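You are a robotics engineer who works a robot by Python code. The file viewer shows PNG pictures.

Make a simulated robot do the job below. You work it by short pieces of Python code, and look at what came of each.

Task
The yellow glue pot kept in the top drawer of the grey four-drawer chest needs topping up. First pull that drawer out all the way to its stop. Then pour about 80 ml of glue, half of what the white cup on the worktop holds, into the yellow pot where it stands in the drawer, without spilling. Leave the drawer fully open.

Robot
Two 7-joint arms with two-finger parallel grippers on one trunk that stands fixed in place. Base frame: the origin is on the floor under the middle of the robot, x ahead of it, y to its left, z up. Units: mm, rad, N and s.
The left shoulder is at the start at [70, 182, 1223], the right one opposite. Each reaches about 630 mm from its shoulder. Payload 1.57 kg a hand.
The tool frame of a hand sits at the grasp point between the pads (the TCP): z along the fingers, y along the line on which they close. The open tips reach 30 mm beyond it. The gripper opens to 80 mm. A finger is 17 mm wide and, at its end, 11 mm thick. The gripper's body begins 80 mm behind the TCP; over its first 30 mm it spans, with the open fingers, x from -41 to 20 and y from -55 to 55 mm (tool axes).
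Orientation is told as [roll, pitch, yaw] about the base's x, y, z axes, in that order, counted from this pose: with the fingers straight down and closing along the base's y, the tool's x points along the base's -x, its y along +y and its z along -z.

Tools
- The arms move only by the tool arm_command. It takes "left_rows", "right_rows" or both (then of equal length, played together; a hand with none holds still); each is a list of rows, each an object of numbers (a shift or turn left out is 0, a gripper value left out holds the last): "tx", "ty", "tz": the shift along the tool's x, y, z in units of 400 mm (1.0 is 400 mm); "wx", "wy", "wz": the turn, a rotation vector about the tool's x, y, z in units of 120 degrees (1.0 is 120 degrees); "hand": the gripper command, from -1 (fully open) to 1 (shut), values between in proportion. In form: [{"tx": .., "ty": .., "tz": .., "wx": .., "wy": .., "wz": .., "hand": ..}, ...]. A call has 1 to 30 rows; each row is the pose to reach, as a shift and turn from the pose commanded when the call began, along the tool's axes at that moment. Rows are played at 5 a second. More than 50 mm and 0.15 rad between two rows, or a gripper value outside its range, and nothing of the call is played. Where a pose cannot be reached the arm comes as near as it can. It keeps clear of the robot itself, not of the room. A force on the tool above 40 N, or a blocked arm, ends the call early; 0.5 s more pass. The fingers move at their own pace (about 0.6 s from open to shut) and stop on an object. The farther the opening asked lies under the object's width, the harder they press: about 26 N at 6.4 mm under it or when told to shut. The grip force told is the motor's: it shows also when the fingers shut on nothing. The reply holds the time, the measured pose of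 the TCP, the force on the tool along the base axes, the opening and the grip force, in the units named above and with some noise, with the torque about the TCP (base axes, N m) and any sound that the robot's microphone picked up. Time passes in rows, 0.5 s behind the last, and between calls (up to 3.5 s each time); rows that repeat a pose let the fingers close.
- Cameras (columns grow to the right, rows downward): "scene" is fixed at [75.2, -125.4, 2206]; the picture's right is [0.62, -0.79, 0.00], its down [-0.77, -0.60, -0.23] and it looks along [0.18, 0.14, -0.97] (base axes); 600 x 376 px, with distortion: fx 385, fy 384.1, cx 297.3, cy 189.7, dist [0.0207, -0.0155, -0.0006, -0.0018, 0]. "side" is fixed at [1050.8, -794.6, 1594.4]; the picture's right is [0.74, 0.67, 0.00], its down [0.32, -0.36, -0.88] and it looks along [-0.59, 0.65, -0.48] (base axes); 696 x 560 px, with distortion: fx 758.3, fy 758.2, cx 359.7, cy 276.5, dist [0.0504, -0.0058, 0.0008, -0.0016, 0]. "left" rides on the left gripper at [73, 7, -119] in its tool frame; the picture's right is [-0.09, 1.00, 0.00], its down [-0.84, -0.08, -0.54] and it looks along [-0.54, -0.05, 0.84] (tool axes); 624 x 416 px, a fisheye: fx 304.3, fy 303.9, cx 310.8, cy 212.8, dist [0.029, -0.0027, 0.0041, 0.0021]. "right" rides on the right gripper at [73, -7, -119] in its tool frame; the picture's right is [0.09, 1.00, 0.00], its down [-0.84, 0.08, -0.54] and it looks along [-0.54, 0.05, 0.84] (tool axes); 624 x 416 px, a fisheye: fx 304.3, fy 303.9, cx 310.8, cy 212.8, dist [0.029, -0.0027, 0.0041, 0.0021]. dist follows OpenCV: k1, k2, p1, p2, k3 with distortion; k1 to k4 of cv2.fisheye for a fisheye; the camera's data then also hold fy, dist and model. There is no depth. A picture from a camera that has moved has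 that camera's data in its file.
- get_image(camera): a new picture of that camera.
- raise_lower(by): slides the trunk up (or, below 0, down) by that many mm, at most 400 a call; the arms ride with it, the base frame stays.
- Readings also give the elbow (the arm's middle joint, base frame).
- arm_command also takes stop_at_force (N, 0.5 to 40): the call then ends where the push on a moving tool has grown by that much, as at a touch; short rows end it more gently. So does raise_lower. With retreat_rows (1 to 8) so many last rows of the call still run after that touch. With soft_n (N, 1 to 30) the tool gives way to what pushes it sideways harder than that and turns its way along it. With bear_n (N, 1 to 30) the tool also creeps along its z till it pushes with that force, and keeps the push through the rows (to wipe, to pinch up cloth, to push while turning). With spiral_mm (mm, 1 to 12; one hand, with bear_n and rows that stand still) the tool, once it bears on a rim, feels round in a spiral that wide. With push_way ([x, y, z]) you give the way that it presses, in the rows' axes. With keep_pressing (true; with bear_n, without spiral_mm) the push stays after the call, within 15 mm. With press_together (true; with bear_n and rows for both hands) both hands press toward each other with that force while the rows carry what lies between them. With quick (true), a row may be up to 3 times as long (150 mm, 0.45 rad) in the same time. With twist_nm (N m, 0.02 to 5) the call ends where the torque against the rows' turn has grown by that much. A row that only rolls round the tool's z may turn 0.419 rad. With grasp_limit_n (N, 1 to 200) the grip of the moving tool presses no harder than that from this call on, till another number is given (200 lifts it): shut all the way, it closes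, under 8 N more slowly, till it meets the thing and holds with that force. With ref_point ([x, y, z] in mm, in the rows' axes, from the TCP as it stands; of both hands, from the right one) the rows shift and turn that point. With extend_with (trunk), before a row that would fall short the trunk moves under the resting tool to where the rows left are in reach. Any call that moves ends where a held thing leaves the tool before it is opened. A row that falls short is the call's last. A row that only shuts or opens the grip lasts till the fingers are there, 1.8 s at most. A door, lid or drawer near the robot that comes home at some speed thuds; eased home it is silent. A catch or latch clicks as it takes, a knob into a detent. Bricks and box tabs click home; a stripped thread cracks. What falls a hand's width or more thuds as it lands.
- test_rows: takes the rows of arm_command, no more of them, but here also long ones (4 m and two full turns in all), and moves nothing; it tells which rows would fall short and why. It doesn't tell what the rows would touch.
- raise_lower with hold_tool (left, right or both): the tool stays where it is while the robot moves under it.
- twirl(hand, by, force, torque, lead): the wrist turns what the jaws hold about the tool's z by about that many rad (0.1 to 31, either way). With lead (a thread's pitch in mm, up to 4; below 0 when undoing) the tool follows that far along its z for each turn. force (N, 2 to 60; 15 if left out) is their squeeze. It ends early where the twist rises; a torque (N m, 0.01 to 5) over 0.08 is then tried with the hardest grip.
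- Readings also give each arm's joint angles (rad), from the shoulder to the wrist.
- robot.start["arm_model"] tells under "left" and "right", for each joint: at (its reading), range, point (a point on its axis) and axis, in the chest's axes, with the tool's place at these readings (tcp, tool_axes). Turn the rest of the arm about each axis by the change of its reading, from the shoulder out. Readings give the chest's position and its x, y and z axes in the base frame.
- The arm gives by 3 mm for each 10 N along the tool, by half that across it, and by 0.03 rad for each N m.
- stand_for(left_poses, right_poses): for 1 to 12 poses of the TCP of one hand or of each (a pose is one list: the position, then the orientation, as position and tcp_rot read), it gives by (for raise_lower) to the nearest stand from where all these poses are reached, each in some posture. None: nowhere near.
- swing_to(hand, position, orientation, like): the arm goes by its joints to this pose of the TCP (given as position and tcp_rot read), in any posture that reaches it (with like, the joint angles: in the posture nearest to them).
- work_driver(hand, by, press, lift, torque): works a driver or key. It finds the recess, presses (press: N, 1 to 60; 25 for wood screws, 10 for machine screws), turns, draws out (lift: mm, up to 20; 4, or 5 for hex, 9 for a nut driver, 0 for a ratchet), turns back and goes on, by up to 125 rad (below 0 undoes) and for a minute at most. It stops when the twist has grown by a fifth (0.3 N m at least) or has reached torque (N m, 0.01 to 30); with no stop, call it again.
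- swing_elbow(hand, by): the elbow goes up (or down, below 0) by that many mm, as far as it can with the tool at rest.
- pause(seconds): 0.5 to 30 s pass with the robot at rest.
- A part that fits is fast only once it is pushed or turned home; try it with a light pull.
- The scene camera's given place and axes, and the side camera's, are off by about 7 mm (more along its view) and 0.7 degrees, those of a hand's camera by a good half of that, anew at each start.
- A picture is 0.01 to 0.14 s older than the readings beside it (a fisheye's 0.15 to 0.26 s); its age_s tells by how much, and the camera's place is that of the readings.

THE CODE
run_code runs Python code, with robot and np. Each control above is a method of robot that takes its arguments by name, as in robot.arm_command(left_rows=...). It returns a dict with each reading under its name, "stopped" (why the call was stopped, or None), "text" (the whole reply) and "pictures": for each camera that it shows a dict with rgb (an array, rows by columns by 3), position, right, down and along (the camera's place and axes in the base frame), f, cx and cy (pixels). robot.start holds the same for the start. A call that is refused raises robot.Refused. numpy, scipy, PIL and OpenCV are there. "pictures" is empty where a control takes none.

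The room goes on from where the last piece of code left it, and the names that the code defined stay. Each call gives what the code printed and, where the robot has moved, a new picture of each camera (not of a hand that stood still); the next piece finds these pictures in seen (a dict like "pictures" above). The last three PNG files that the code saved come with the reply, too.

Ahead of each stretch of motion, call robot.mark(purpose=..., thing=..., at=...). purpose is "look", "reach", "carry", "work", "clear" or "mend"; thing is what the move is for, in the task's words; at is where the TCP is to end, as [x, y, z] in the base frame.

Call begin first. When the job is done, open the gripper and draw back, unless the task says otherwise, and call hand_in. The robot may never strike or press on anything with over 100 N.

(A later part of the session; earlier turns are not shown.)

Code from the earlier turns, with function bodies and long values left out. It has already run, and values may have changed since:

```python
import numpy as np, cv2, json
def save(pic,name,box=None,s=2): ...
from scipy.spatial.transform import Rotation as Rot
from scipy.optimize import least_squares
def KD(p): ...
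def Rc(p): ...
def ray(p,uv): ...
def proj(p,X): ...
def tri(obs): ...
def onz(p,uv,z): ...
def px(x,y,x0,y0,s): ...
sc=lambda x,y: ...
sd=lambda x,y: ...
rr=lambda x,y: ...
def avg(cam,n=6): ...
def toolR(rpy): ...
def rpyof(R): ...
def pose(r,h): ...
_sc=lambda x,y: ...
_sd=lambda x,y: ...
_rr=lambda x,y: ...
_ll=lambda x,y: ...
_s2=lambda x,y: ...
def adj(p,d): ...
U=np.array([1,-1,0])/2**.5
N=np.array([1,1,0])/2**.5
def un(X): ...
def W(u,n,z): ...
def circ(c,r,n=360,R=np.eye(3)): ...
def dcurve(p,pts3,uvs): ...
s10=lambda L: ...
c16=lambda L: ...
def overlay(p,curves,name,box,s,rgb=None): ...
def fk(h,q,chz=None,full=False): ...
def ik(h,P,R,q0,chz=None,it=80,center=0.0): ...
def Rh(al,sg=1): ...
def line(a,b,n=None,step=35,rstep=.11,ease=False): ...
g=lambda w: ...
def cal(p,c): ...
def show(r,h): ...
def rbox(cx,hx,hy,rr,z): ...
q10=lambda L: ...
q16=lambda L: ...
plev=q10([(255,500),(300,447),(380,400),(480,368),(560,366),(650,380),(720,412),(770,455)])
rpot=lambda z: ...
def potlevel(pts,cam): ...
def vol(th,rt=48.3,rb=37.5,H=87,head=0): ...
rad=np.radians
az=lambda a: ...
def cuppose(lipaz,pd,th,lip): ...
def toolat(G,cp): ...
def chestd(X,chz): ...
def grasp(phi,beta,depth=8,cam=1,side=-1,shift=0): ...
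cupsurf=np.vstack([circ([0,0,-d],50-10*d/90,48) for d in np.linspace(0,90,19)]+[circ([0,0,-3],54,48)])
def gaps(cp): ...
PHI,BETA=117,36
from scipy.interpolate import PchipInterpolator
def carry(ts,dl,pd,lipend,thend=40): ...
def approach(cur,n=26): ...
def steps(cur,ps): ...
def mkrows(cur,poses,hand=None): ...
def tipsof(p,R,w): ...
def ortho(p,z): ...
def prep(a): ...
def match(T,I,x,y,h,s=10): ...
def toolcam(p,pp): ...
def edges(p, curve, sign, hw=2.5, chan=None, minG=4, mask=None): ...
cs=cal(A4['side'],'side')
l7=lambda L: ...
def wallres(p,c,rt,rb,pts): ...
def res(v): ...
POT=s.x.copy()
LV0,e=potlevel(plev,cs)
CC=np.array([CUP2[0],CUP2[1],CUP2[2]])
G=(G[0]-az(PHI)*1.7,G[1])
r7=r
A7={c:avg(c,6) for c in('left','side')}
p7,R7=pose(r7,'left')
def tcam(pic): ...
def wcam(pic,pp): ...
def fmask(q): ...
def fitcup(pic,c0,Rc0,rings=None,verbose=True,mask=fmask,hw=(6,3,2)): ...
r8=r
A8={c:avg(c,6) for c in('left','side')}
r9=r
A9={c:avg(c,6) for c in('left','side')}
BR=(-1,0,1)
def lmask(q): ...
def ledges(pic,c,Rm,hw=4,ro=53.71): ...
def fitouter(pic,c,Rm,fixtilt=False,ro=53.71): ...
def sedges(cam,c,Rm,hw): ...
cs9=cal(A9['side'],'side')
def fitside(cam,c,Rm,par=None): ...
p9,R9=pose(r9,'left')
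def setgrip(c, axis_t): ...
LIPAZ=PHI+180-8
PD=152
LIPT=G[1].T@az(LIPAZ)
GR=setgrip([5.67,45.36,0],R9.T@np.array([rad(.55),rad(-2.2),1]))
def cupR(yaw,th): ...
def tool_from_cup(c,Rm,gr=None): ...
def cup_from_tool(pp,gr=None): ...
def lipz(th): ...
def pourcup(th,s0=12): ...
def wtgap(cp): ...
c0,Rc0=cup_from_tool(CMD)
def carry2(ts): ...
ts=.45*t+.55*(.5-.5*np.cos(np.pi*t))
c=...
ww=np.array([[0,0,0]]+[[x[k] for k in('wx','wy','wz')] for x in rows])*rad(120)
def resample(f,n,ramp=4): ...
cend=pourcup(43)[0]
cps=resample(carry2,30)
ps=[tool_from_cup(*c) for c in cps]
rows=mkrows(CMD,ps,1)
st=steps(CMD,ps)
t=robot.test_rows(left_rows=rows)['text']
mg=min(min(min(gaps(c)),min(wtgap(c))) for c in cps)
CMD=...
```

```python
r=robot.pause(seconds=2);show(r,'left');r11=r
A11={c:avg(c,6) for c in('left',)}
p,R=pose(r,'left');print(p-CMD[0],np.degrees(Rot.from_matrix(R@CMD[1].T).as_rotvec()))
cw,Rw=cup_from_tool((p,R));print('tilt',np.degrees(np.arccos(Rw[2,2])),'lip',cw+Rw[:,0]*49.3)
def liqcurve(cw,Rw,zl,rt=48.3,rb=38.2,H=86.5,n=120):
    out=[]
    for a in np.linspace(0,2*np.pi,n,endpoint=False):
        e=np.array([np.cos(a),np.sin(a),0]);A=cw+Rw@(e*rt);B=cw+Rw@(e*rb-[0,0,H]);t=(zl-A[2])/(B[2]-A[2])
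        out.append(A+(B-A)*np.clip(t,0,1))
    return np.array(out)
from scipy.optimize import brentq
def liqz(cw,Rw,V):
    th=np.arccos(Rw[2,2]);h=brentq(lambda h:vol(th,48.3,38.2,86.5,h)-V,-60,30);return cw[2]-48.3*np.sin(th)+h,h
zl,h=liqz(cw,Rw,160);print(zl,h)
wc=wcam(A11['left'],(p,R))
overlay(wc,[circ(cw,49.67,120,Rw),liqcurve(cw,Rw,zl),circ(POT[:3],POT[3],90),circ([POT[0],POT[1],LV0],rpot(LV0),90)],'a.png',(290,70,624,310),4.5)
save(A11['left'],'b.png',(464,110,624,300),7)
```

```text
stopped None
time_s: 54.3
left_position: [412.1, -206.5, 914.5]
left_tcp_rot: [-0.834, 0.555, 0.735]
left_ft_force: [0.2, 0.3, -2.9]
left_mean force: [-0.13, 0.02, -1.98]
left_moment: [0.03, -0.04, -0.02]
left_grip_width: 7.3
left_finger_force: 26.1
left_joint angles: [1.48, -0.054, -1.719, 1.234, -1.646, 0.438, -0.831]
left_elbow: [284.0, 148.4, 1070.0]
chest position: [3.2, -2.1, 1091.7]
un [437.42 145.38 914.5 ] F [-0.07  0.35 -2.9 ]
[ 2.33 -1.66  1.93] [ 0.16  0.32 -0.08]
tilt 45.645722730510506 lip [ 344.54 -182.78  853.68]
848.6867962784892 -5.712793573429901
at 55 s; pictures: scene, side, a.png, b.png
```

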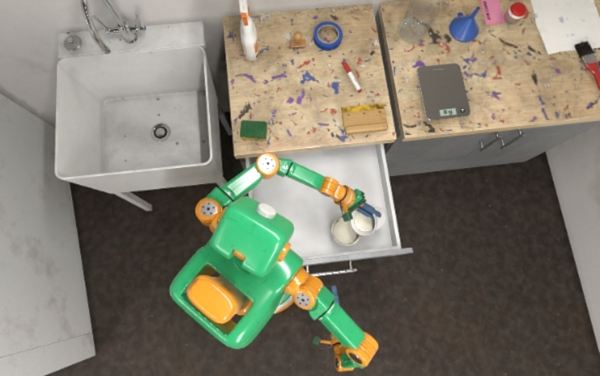

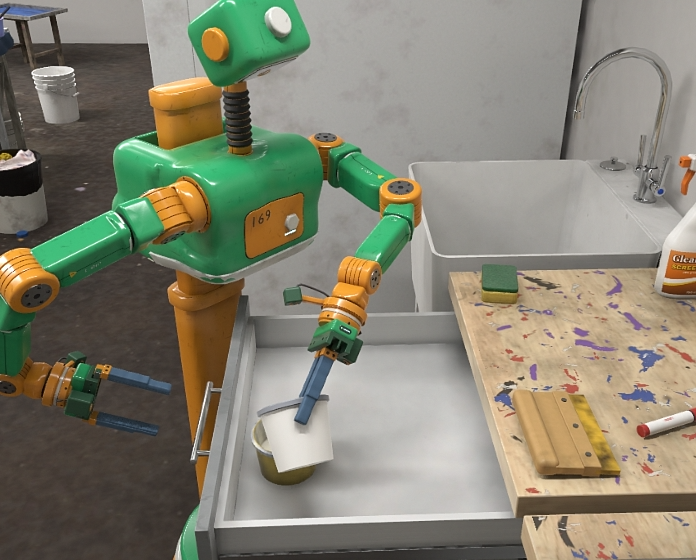

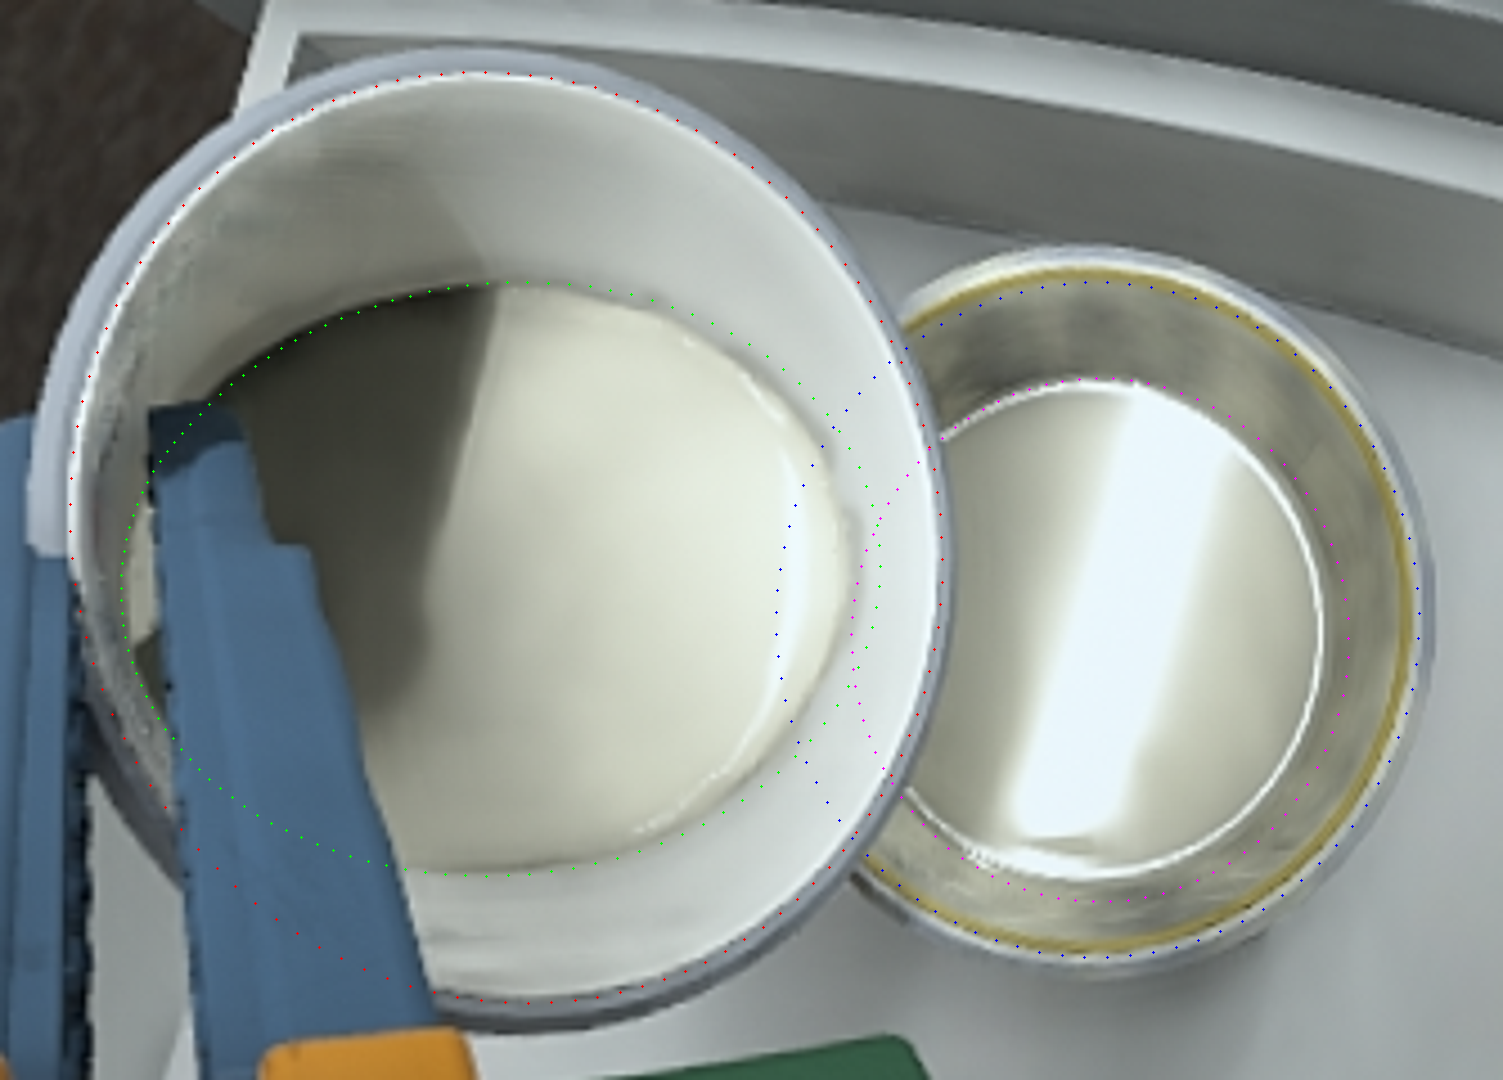

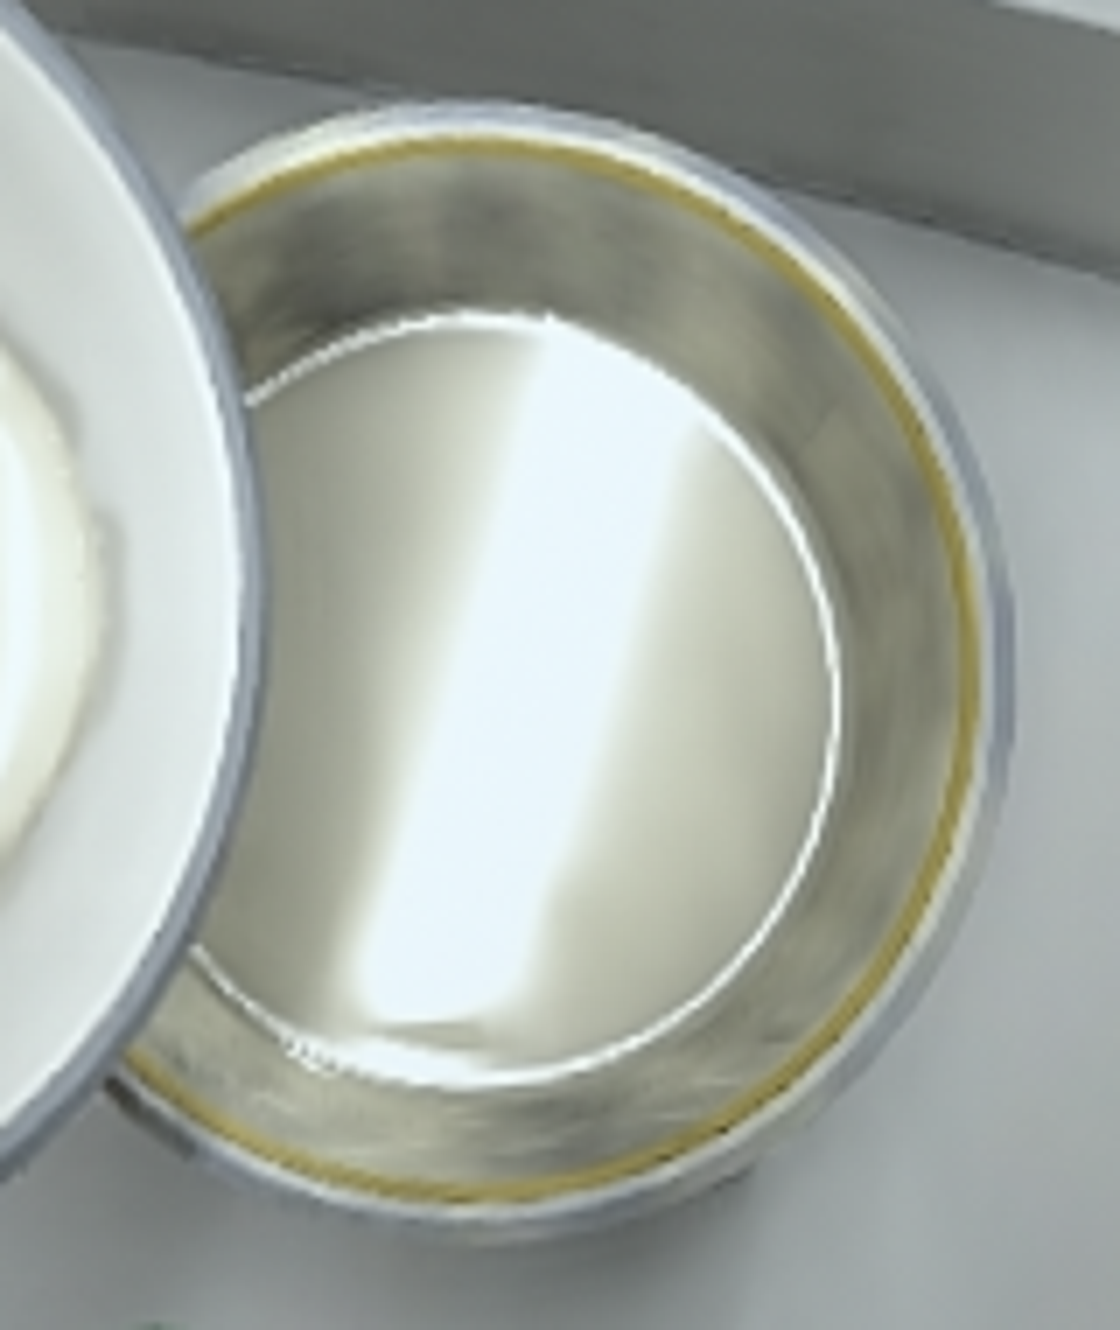

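```python
a45=lambda L:[px(x,y,290,70,4.5) for x,y in L]
le=a45([(490,284),(560,286),(650,310),(720,350),(790,410),(830,480),(850,570),(840,650),(790,735),(720,800),(650,842),(560,868),(440,872),(350,310),(250,360),(130,560),(135,650)])
s=least_squares(lambda v:dcurve(wc,liqcurve(cw,Rw,v[0],n=360),le),[zl],diff_step=1e-4);print(s.x-zl,np.round(s.fun,1))
th=np.arccos(Rw[2,2]);print('V',vol(th,48.3,38.2,86.5,h+s.x[0]-zl))
s=least_squares(lambda v:dcurve(wc,liqcurve(cw,Rw,v[0],v[1],v[2],n=360),le),[zl,48.3,38.2],diff_step=1e-4);print(s.x,np.round(s.fun,1))
print('V',vol(th,s.x[1],s.x[2],86.5,s.x[0]-(cw[2]-s.x[1]*np.sin(th))))
def outside_cup(cam,cw,Rw,m=58):
    poly=proj(cam,circ(cw-Rw[:,2]*2,m,90,Rw)).astype(np.float32)
    return lambda q:cv2.pointPolygonTest(poly,(float(q[0]),float(q[1])),False)<0 and q[0]<618
def fitpotrim(cam,mask,c0,rfix=None):
    v=np.array(c0,float)
    for hw in(5,2):
        e=edges(cam,circ(v[:3],v[3],160),+1,hw,chan=BR,mask=mask,minG=8)
        s=least_squares(lambda w:np.r_[dcurve(cam,circ(w[:3],w[3],720),e),(w[2]-POT[2])*100 if rfix is None else (w[3]-rfix)*100],v,diff_step=1e-5,loss='soft_l1',f_scale=.3);v=s.x
    return v,len(e),np.median(np.abs(s.fun))
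mk=outside_cup(wc,cw,Rw)
PR,n_,m_=fitpotrim(wc,mk,list(POT[:3])+[51.3]);print(PR,n_,m_)
e=edges(wc,circ(PR[:3]-[0,0,1],PR[3]-2,160),-1,2,chan=BR,mask=mk,minG=6)
s=least_squares(lambda w:dcurve(wc,circ([PR[0],PR[1],w[0]],w[1],720),e),[796,49],diff_step=1e-5,loss='soft_l1',f_scale=.3);print('inner rim',s.x,len(e))
b7=lambda L:[px(x,y,464,110,7) for x,y in L]
pl=b7([(250,393),(330,343),(420,315),(490,310),(600,338),(700,410),(780,500),(830,610),(843,710),(825,830),(770,935),(690,1020),(600,1068),(500,1088),(250,1015),(195,955)])
s=least_squares(lambda w:dcurve(wc,circ([PR[0],PR[1],w[0]],w[1],720),pl),[757,45],diff_step=1e-5);print('level',s.x,np.round(s.fun,1))
s=least_squares(lambda v:dcurve(cs,circ([POT[0],POT[1],v[0]],v[1]),plev),[740,45],diff_step=1e-4);print('side level',s.x)
```

```text
[-2.63] [ 2.1  2.1  1.  -0.6 -1.1 -2.  -1.5 -0.4 -0.3  0.4  1.4  1.4  0.8  2.5  2.7 -1.6 -1.4]
V 140.81542757566575
[848.87  45.76  38.72] [ 0.9  1.   0.2 -1.1 -1.2 -1.7 -0.9  0.4  0.5  0.9  1.8  1.5  0.7  1.2  1.3 -2.4 -2.1]
V 156.84396488701034
[ 331.46 -177.24  797.42   51.77] 107 0.09410405214601536
inner rim [796.62  49.83] 107
level [756.14  43.98] [ 0.3  0.4  0.6  0.8 -0.  -1.6 -1.2 -0.5 -0.1  0.2  0.   0.4  0.2 -0.1  0.6  0. ]
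side level [758.21  45.21]
at 55 s; pictures: none, as the robot has not moved
```

```python
ths=46+13*np.cumsum([.6,1.2,1.4,1.4,1.3,1.2,1.1,1,1,1,.9,.8,.6,.4])/13.9
ps=[]
for i,th in enumerate(ths):
    c,Rm=pourcup(th);c=c+(cend-pourcup(46)[0])*max(0,1-(i+1)/6);ps.append(tool_from_cup(c,Rm))
robot.mark(purpose='work',thing='glue into the yellow pot',at=ps[-1][0].tolist())
r=robot.arm_command(left_rows=mkrows(CMD,ps,1));CMD=ps[-1];show(r,'left')
def look(r,name,V=None,n=1):
    pic=avg('left',n);p,R=pose(r,'left');cw,Rw=cup_from_tool((p,R));wc=wcam(pic,(p,R))
    print('tilt',np.degrees(np.arccos(Rw[2,2])),'lip',cw+Rw[:,0]*49.3)
    zl=cw[2]-48.3*np.sqrt(1-Rw[2,2]**2)
    overlay(wc,[circ(cw,49.67,60,Rw),liqcurve(cw,Rw,zl,n=60),circ(PR[:3],PR[3],45),circ([PR[0],PR[1],756.1],44,45)],name,(290,70,624,310),4.5)
    return pic,wc,cw,Rw
K12=look(r,'a.png');r12=r
r=robot.pause(seconds=2);show(r,'left');K13=look(r,'b.png');r13=r
```

```text
stopped None
time_s: 58.1
left_position: [395.4, -197.0, 910.6]
left_tcp_rot: [-1.078, 0.466, 0.622]
left_ft_force: [-0.5, 0.3, -2.1]
left_moment: [-0.01, -0.02, -0.02]
left_grip_width: 7.3
left_finger_force: 26.3
left_joint angles: [1.248, 0.086, -1.606, 1.518, -2.485, 0.44, -0.389]
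left_elbow: [279.6, 177.4, 1022.0]
left joints allow a turn about the tool's z of: [3.316, -2.793]
chest position: [3.0, -1.9, 1091.7]
un [418.89 140.29 910.6 ] F [-0.57 -0.14 -2.1 ]
tilt 58.85181259604343 lip [ 341.55 -181.22  835.25]
stopped None
time_s: 60.7
left_position: [395.3, -197.1, 910.5]
left_tcp_rot: [-1.078, 0.464, 0.622]
left_ft_force: [0.2, -0.2, -1.4]
left_mean force: [0.07, 0.0, -2.15]
left_moment: [0.04, 0.0, 0.01]
left_grip_width: 7.3
left_finger_force: 26.6
left_joint angles: [1.248, 0.084, -1.606, 1.518, -2.485, 0.44, -0.389]
left_elbow: [279.6, 177.4, 1022.0]
chest position: [3.0, -1.9, 1091.7]
un [418.89 140.15 910.5 ] F [ 0.28  0.   -1.4 ]
tilt 58.90309158824294 lip [ 341.58 -181.23  835.08]
at 61 s; pictures: scene, left, side, a.png, b.png
```

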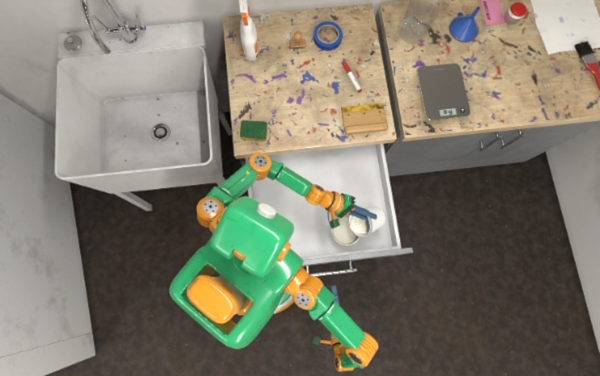

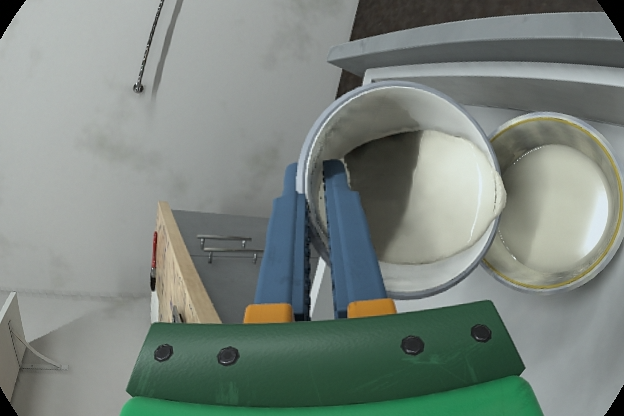

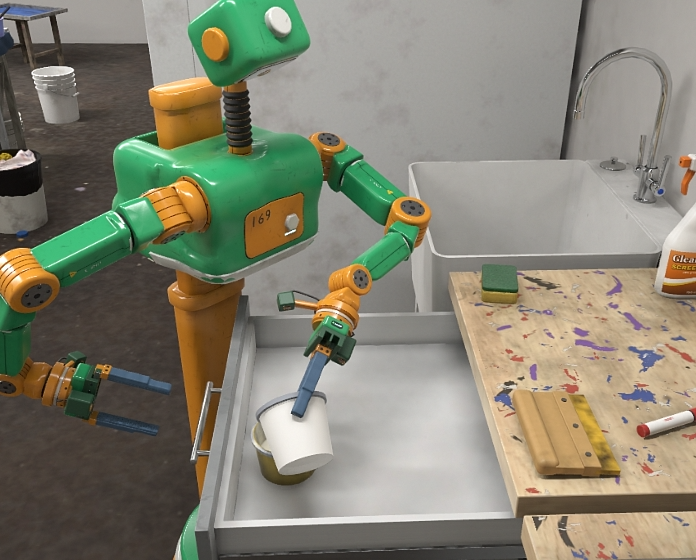

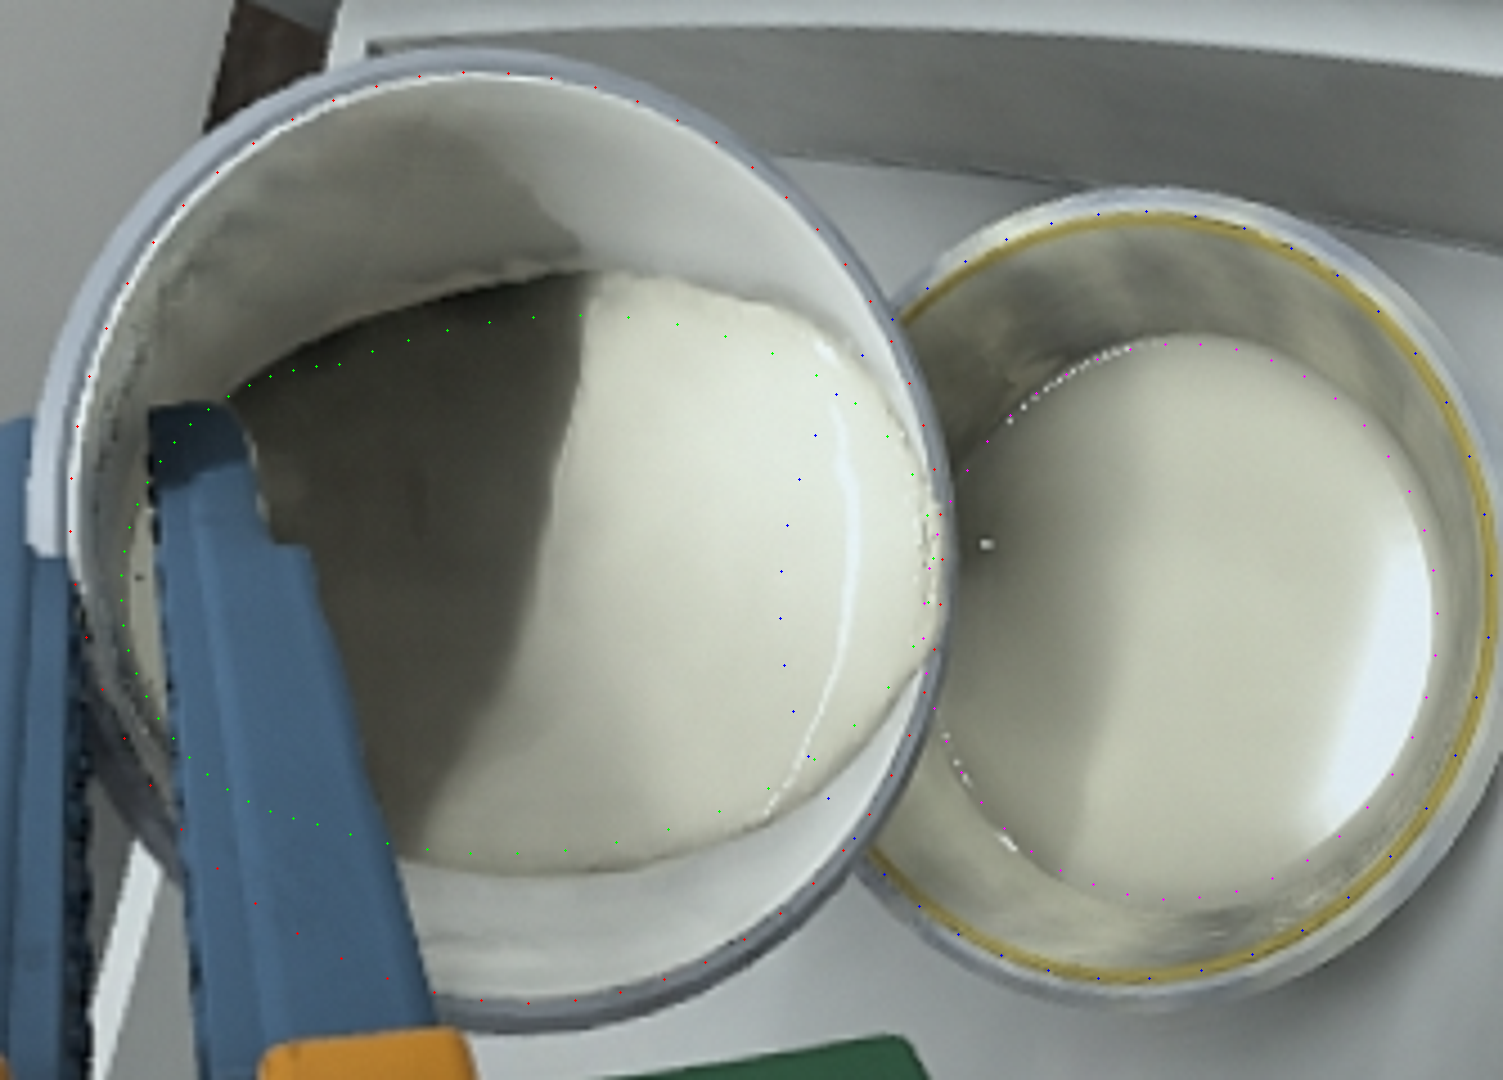

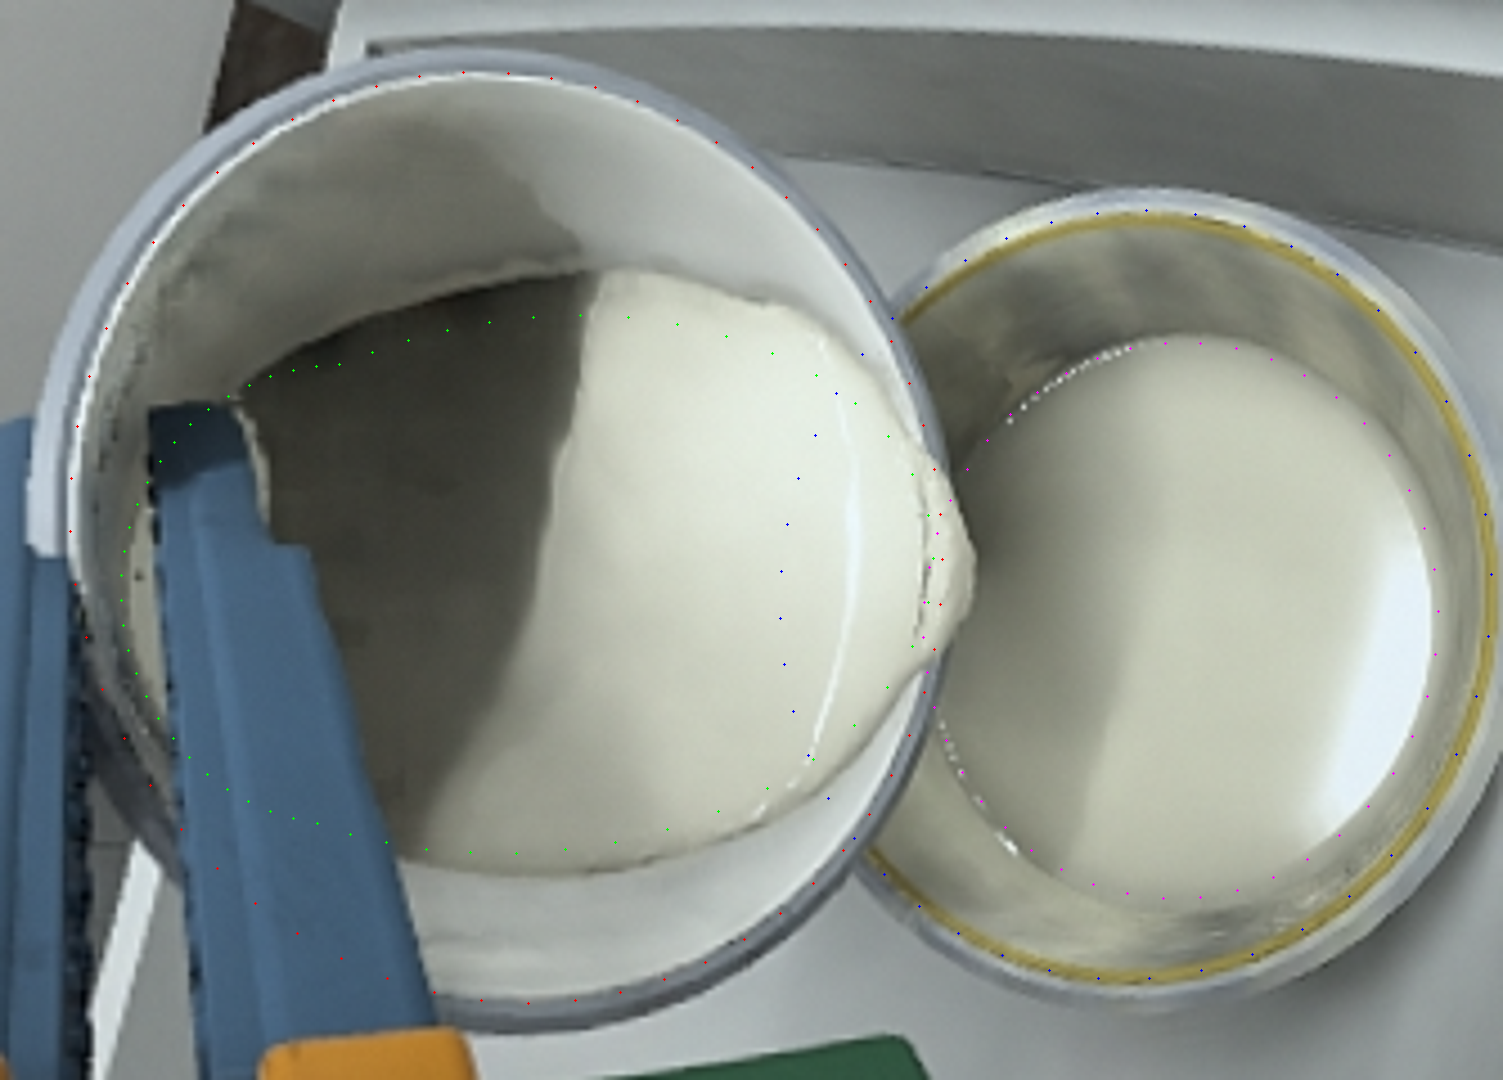

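```python
def potlev(K,z0,name=None,free=False):
    pic,wc,cw,Rw=K;mk=outside_cup(wc,cw,Rw,60)
    v,n_,m_=fitpotrim(wc,mk,PR,rfix=PR[3]);dz=v[2]-PR[2]
    rz=lambda z:RL0+(z-757.5)*RSL
    z=z0
    for hw in(4,2.5):
        qc=proj(wc,[v[0],v[1],z])
        e=edges(wc,circ([v[0],v[1],z+dz],rz(z),160),-1,hw,mask=lambda q:mk(q) and q[0]<qc[0]+35,minG=2.5)
        s=least_squares(lambda w:dcurve(wc,circ([v[0],v[1],w[0]+dz],rz(w[0]),720),e),[z],diff_step=1e-5,loss='soft_l1',f_scale=.3);z=s.x[0]
    if free: print('free',least_squares(lambda w:dcurve(wc,circ([v[0],v[1],w[0]+dz],w[1],720),e),[z,45],diff_step=1e-5,loss='soft_l1',f_scale=.3).x)
    if name: overlay(wc,[circ(v[:3],v[3],60),circ([v[0],v[1],z+dz],rz(z),60)],name,(440,90,624,310),6)
    print('rim',v[:3],'level',round(z,2),len(e),round(np.median(np.abs(s.fun)),2));return z
RL0,RSL=45.0,.12
LH0=potlev(K12,757,'a.png',True);potlev(K13,757,None,True)
```

```text
free [754.65  45.56]
rim [ 330.75 -176.39  798.12] level 756.94 62 0.6
free [754.64  45.49]
rim [ 330.98 -176.32  798.02] level 756.71 69 0.52
at 61 s; pictures: a.png
```

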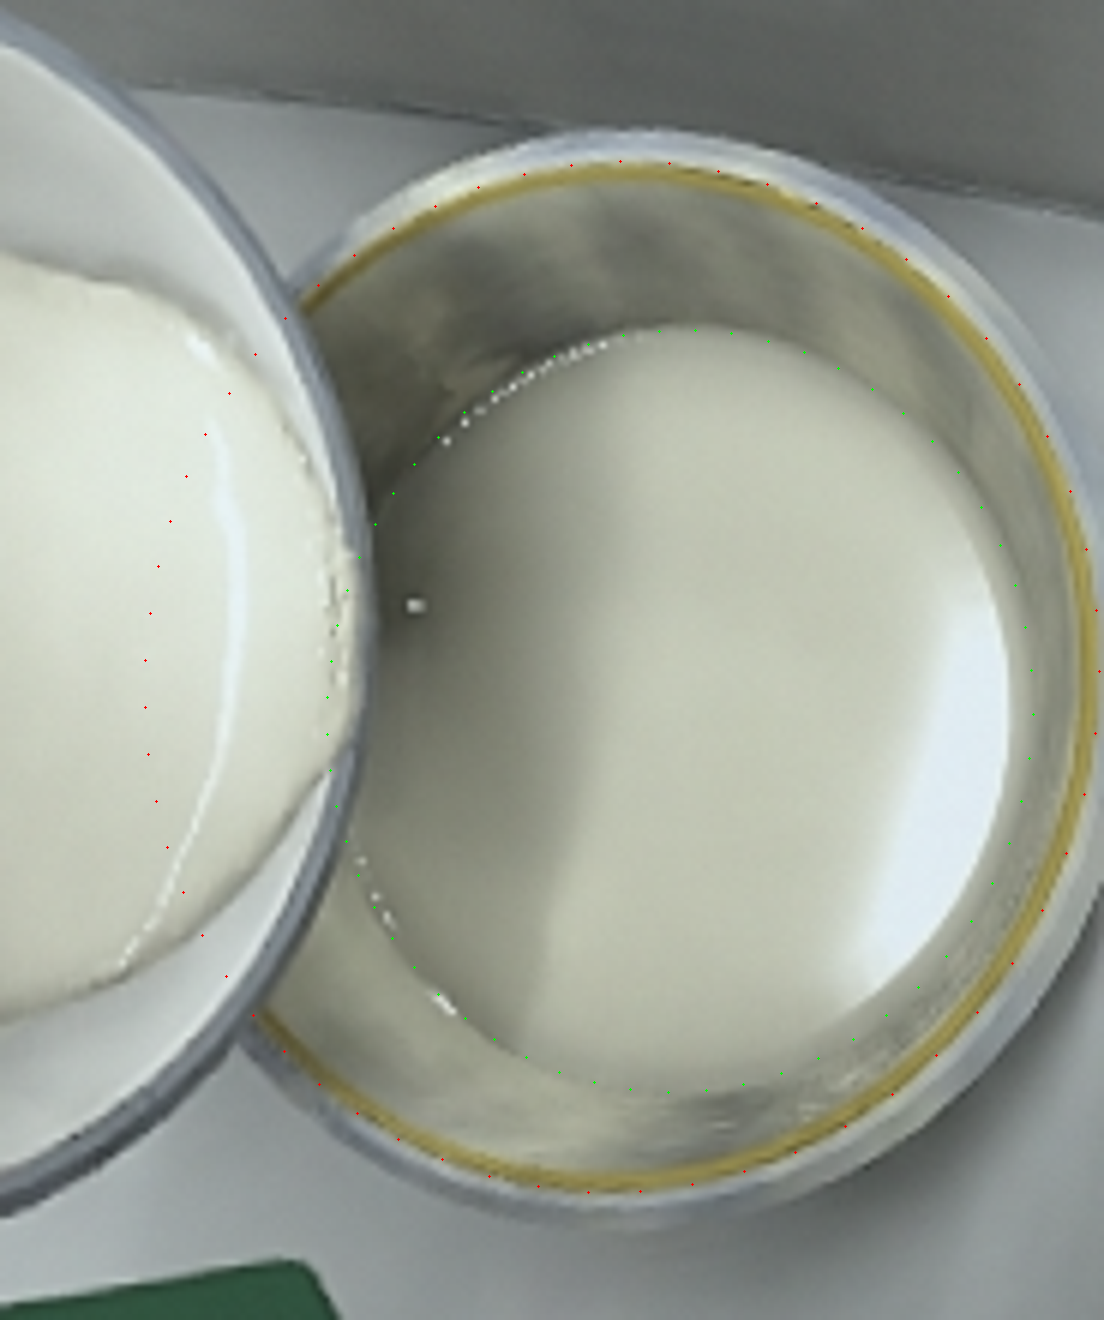

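```python
TH=59
def tiltto(th,n):
    global CMD,TH
    t=np.arange(1,n+1)/n;ths=TH+(th-TH)*(.5*t+.5*(.5-.5*np.cos(np.pi*t)))
    ps=[tool_from_cup(*pourcup(x)) for x in ths]
    robot.mark(purpose='work',thing='glue into the yellow pot',at=ps[-1][0].tolist())
    r=robot.arm_command(left_rows=mkrows(CMD,ps,1));CMD=ps[-1];TH=th;return r
r=tiltto(64,6);show(r,'left');K14=look(r,'a.png');z=potlev(K14,758)
r=robot.pause(seconds=2);print(r['time_s'],r['left_mean force']);K15=look(r,'b.png');z=potlev(K15,z+1,'c.png')
```

```text
stopped None
time_s: 62.5
left_position: [389.5, -193.6, 910.1]
left_tcp_rot: [-1.166, 0.421, 0.588]
left_ft_force: [0.3, 0.4, -2.0]
left_moment: [0.03, 0.05, 0.0]
left_grip_width: 7.3
left_finger_force: 25.9
left_joint angles: [1.122, 0.124, -1.534, 1.599, -2.698, 0.468, -0.375]
left_elbow: [268.8, 186.2, 999.1]
left joints allow a turn about the tool's z of: [2.967, -2.269]
chest position: [2.9, -1.9, 1091.7]
un [412.31 138.52 910.1 ] F [-0.07  0.49 -2.  ]
tilt 64.08181648226241 lip [ 341.99 -181.11  830.02]
rim [ 332.24 -176.14  797.06] level 757.05 70 0.45
65.3 [-0.06, 0.14, -1.97]
tilt 64.035992880129 lip [ 342.16 -181.03  829.96]
rim [ 332.18 -176.91  797.39] level 758.55 67 0.5
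at 65 s; pictures: scene, left, side, a.png, b.png, c.png
```

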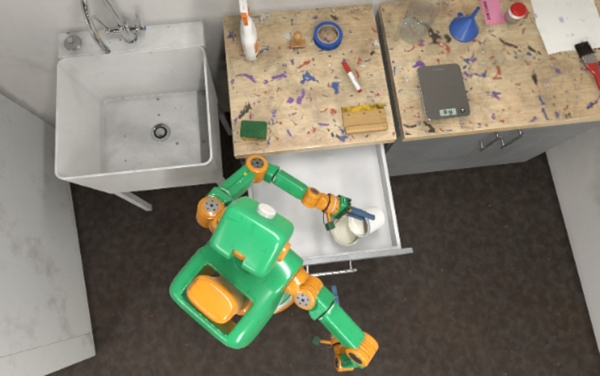

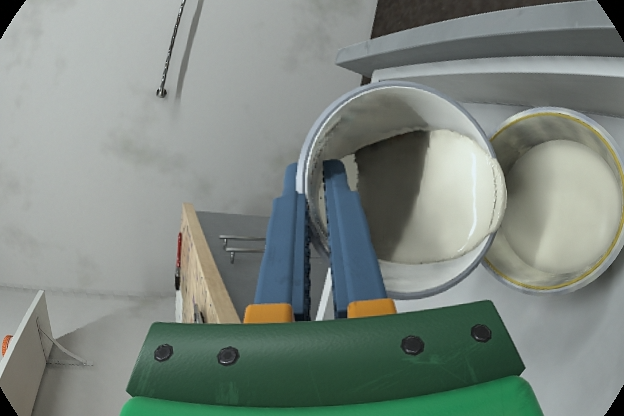

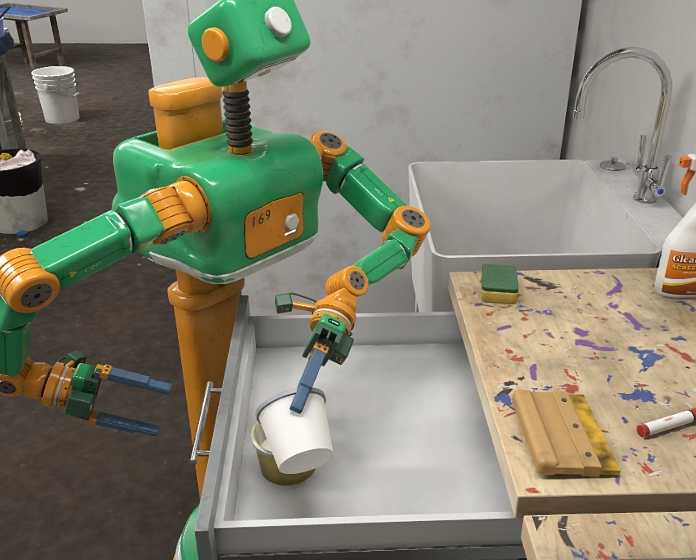

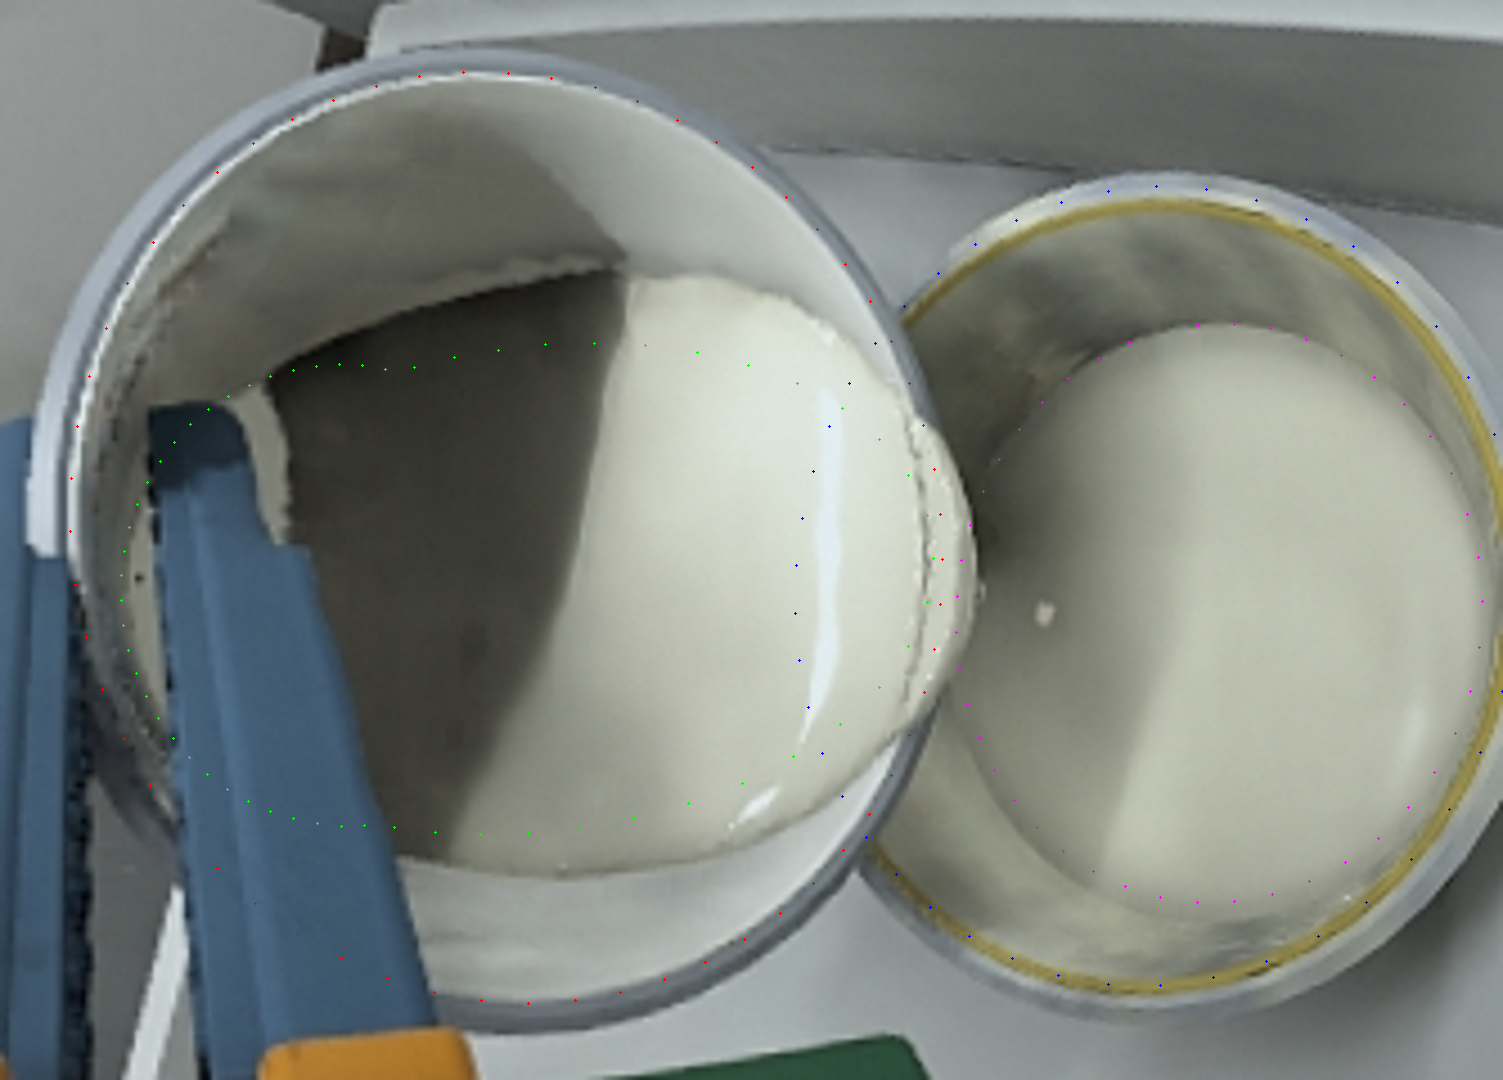

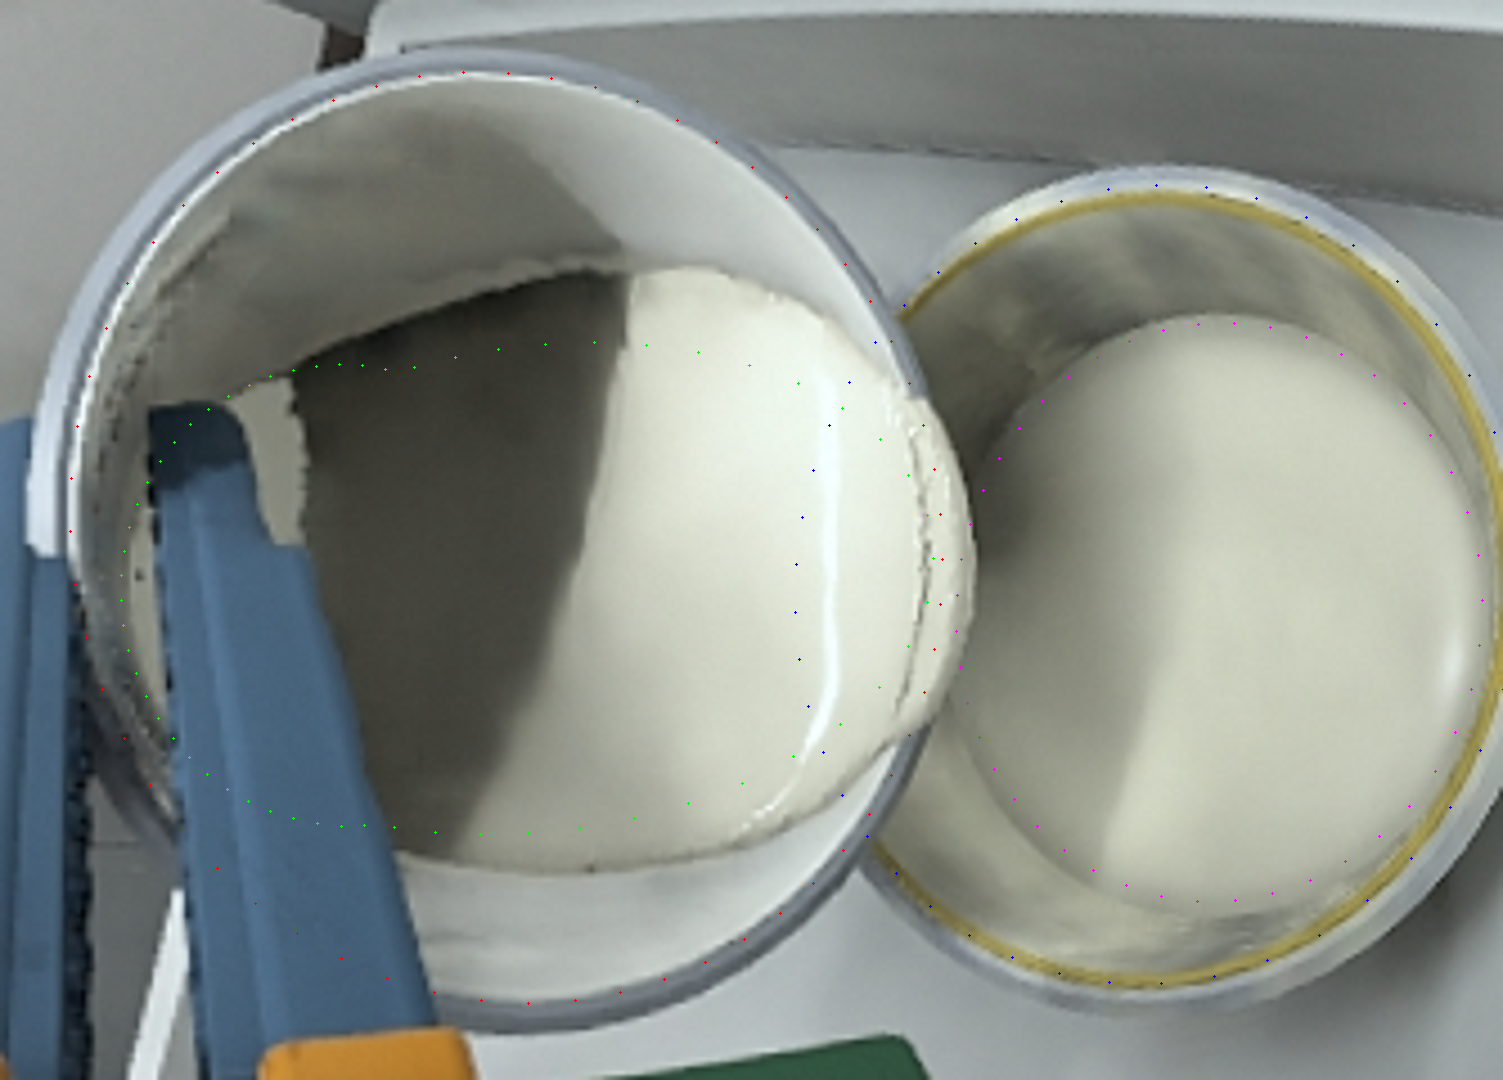

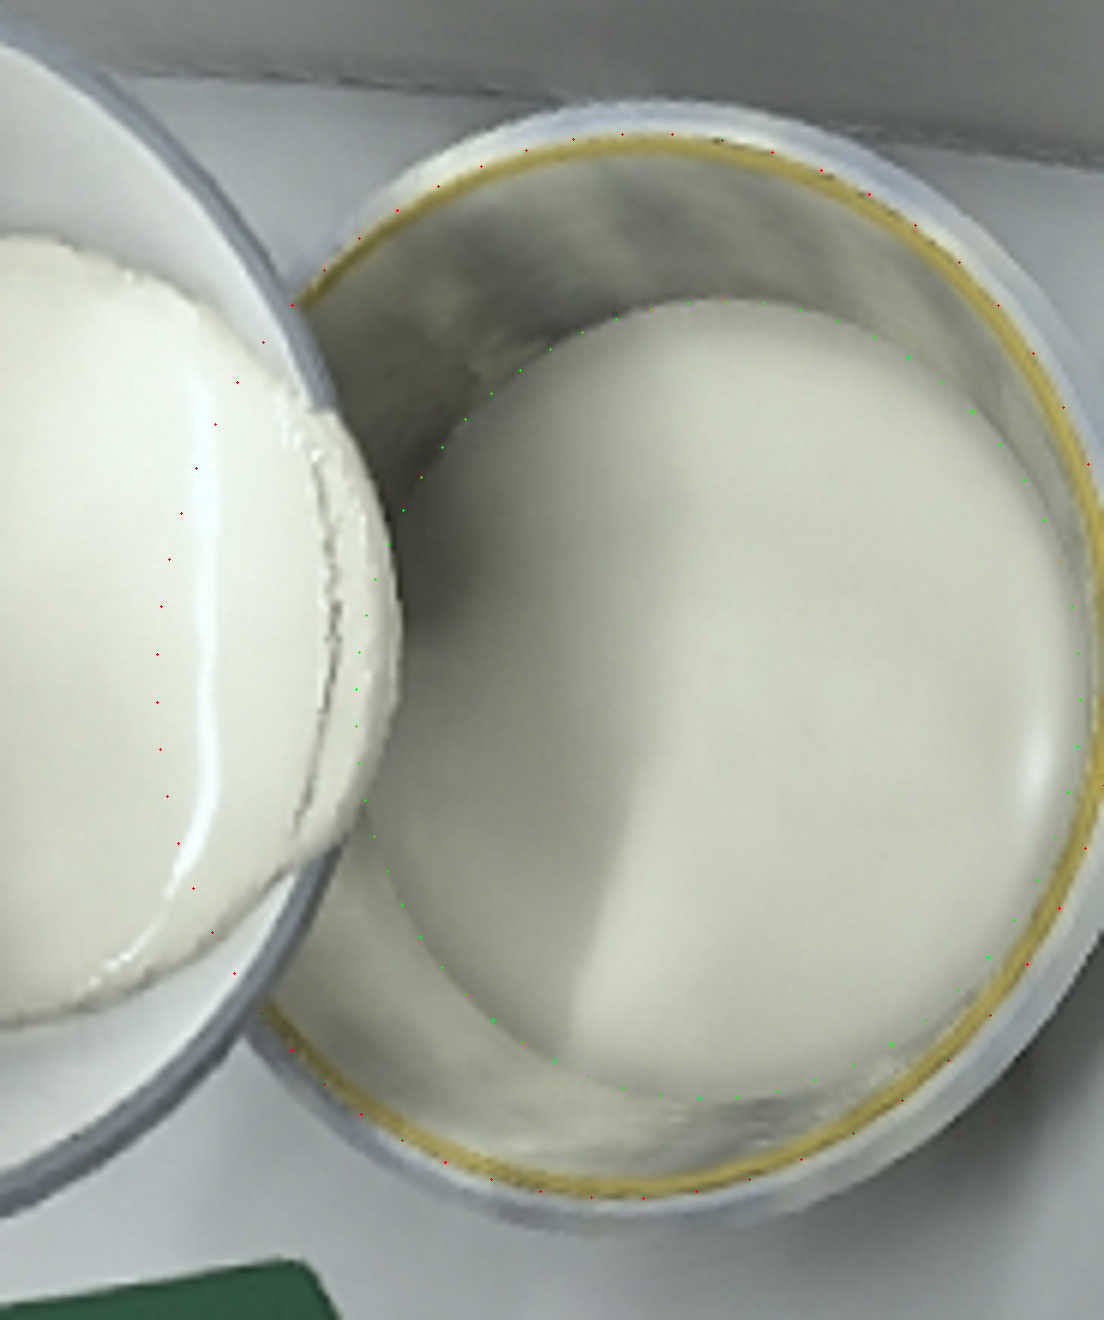

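```python
a=robot.get_image(camera='side');print(a.get('time_s'),a['text'][:200]);save(a['pictures']['side'],'a.png',(225,380,355,510),8)
b=robot.get_image(camera='scene')['pictures']['scene'];save(b,'b.png',(320,195,400,260),12)
K16=look(r,'c.png');z=potlev(K16,z+1)
overlay(K16[1],[np.array([[342-4*.88,-181+4*.47,zz] for zz in np.arange(826,758,-6)])],'c.png',(290,70,624,310),4.5)
```

```text
None taken
tilt 64.035992880129 lip [ 342.16 -181.03  829.96]
rim [ 332.17 -176.9   797.37] level 759.45 65 0.51
at 70 s; pictures: a.png, b.png, c.png
```

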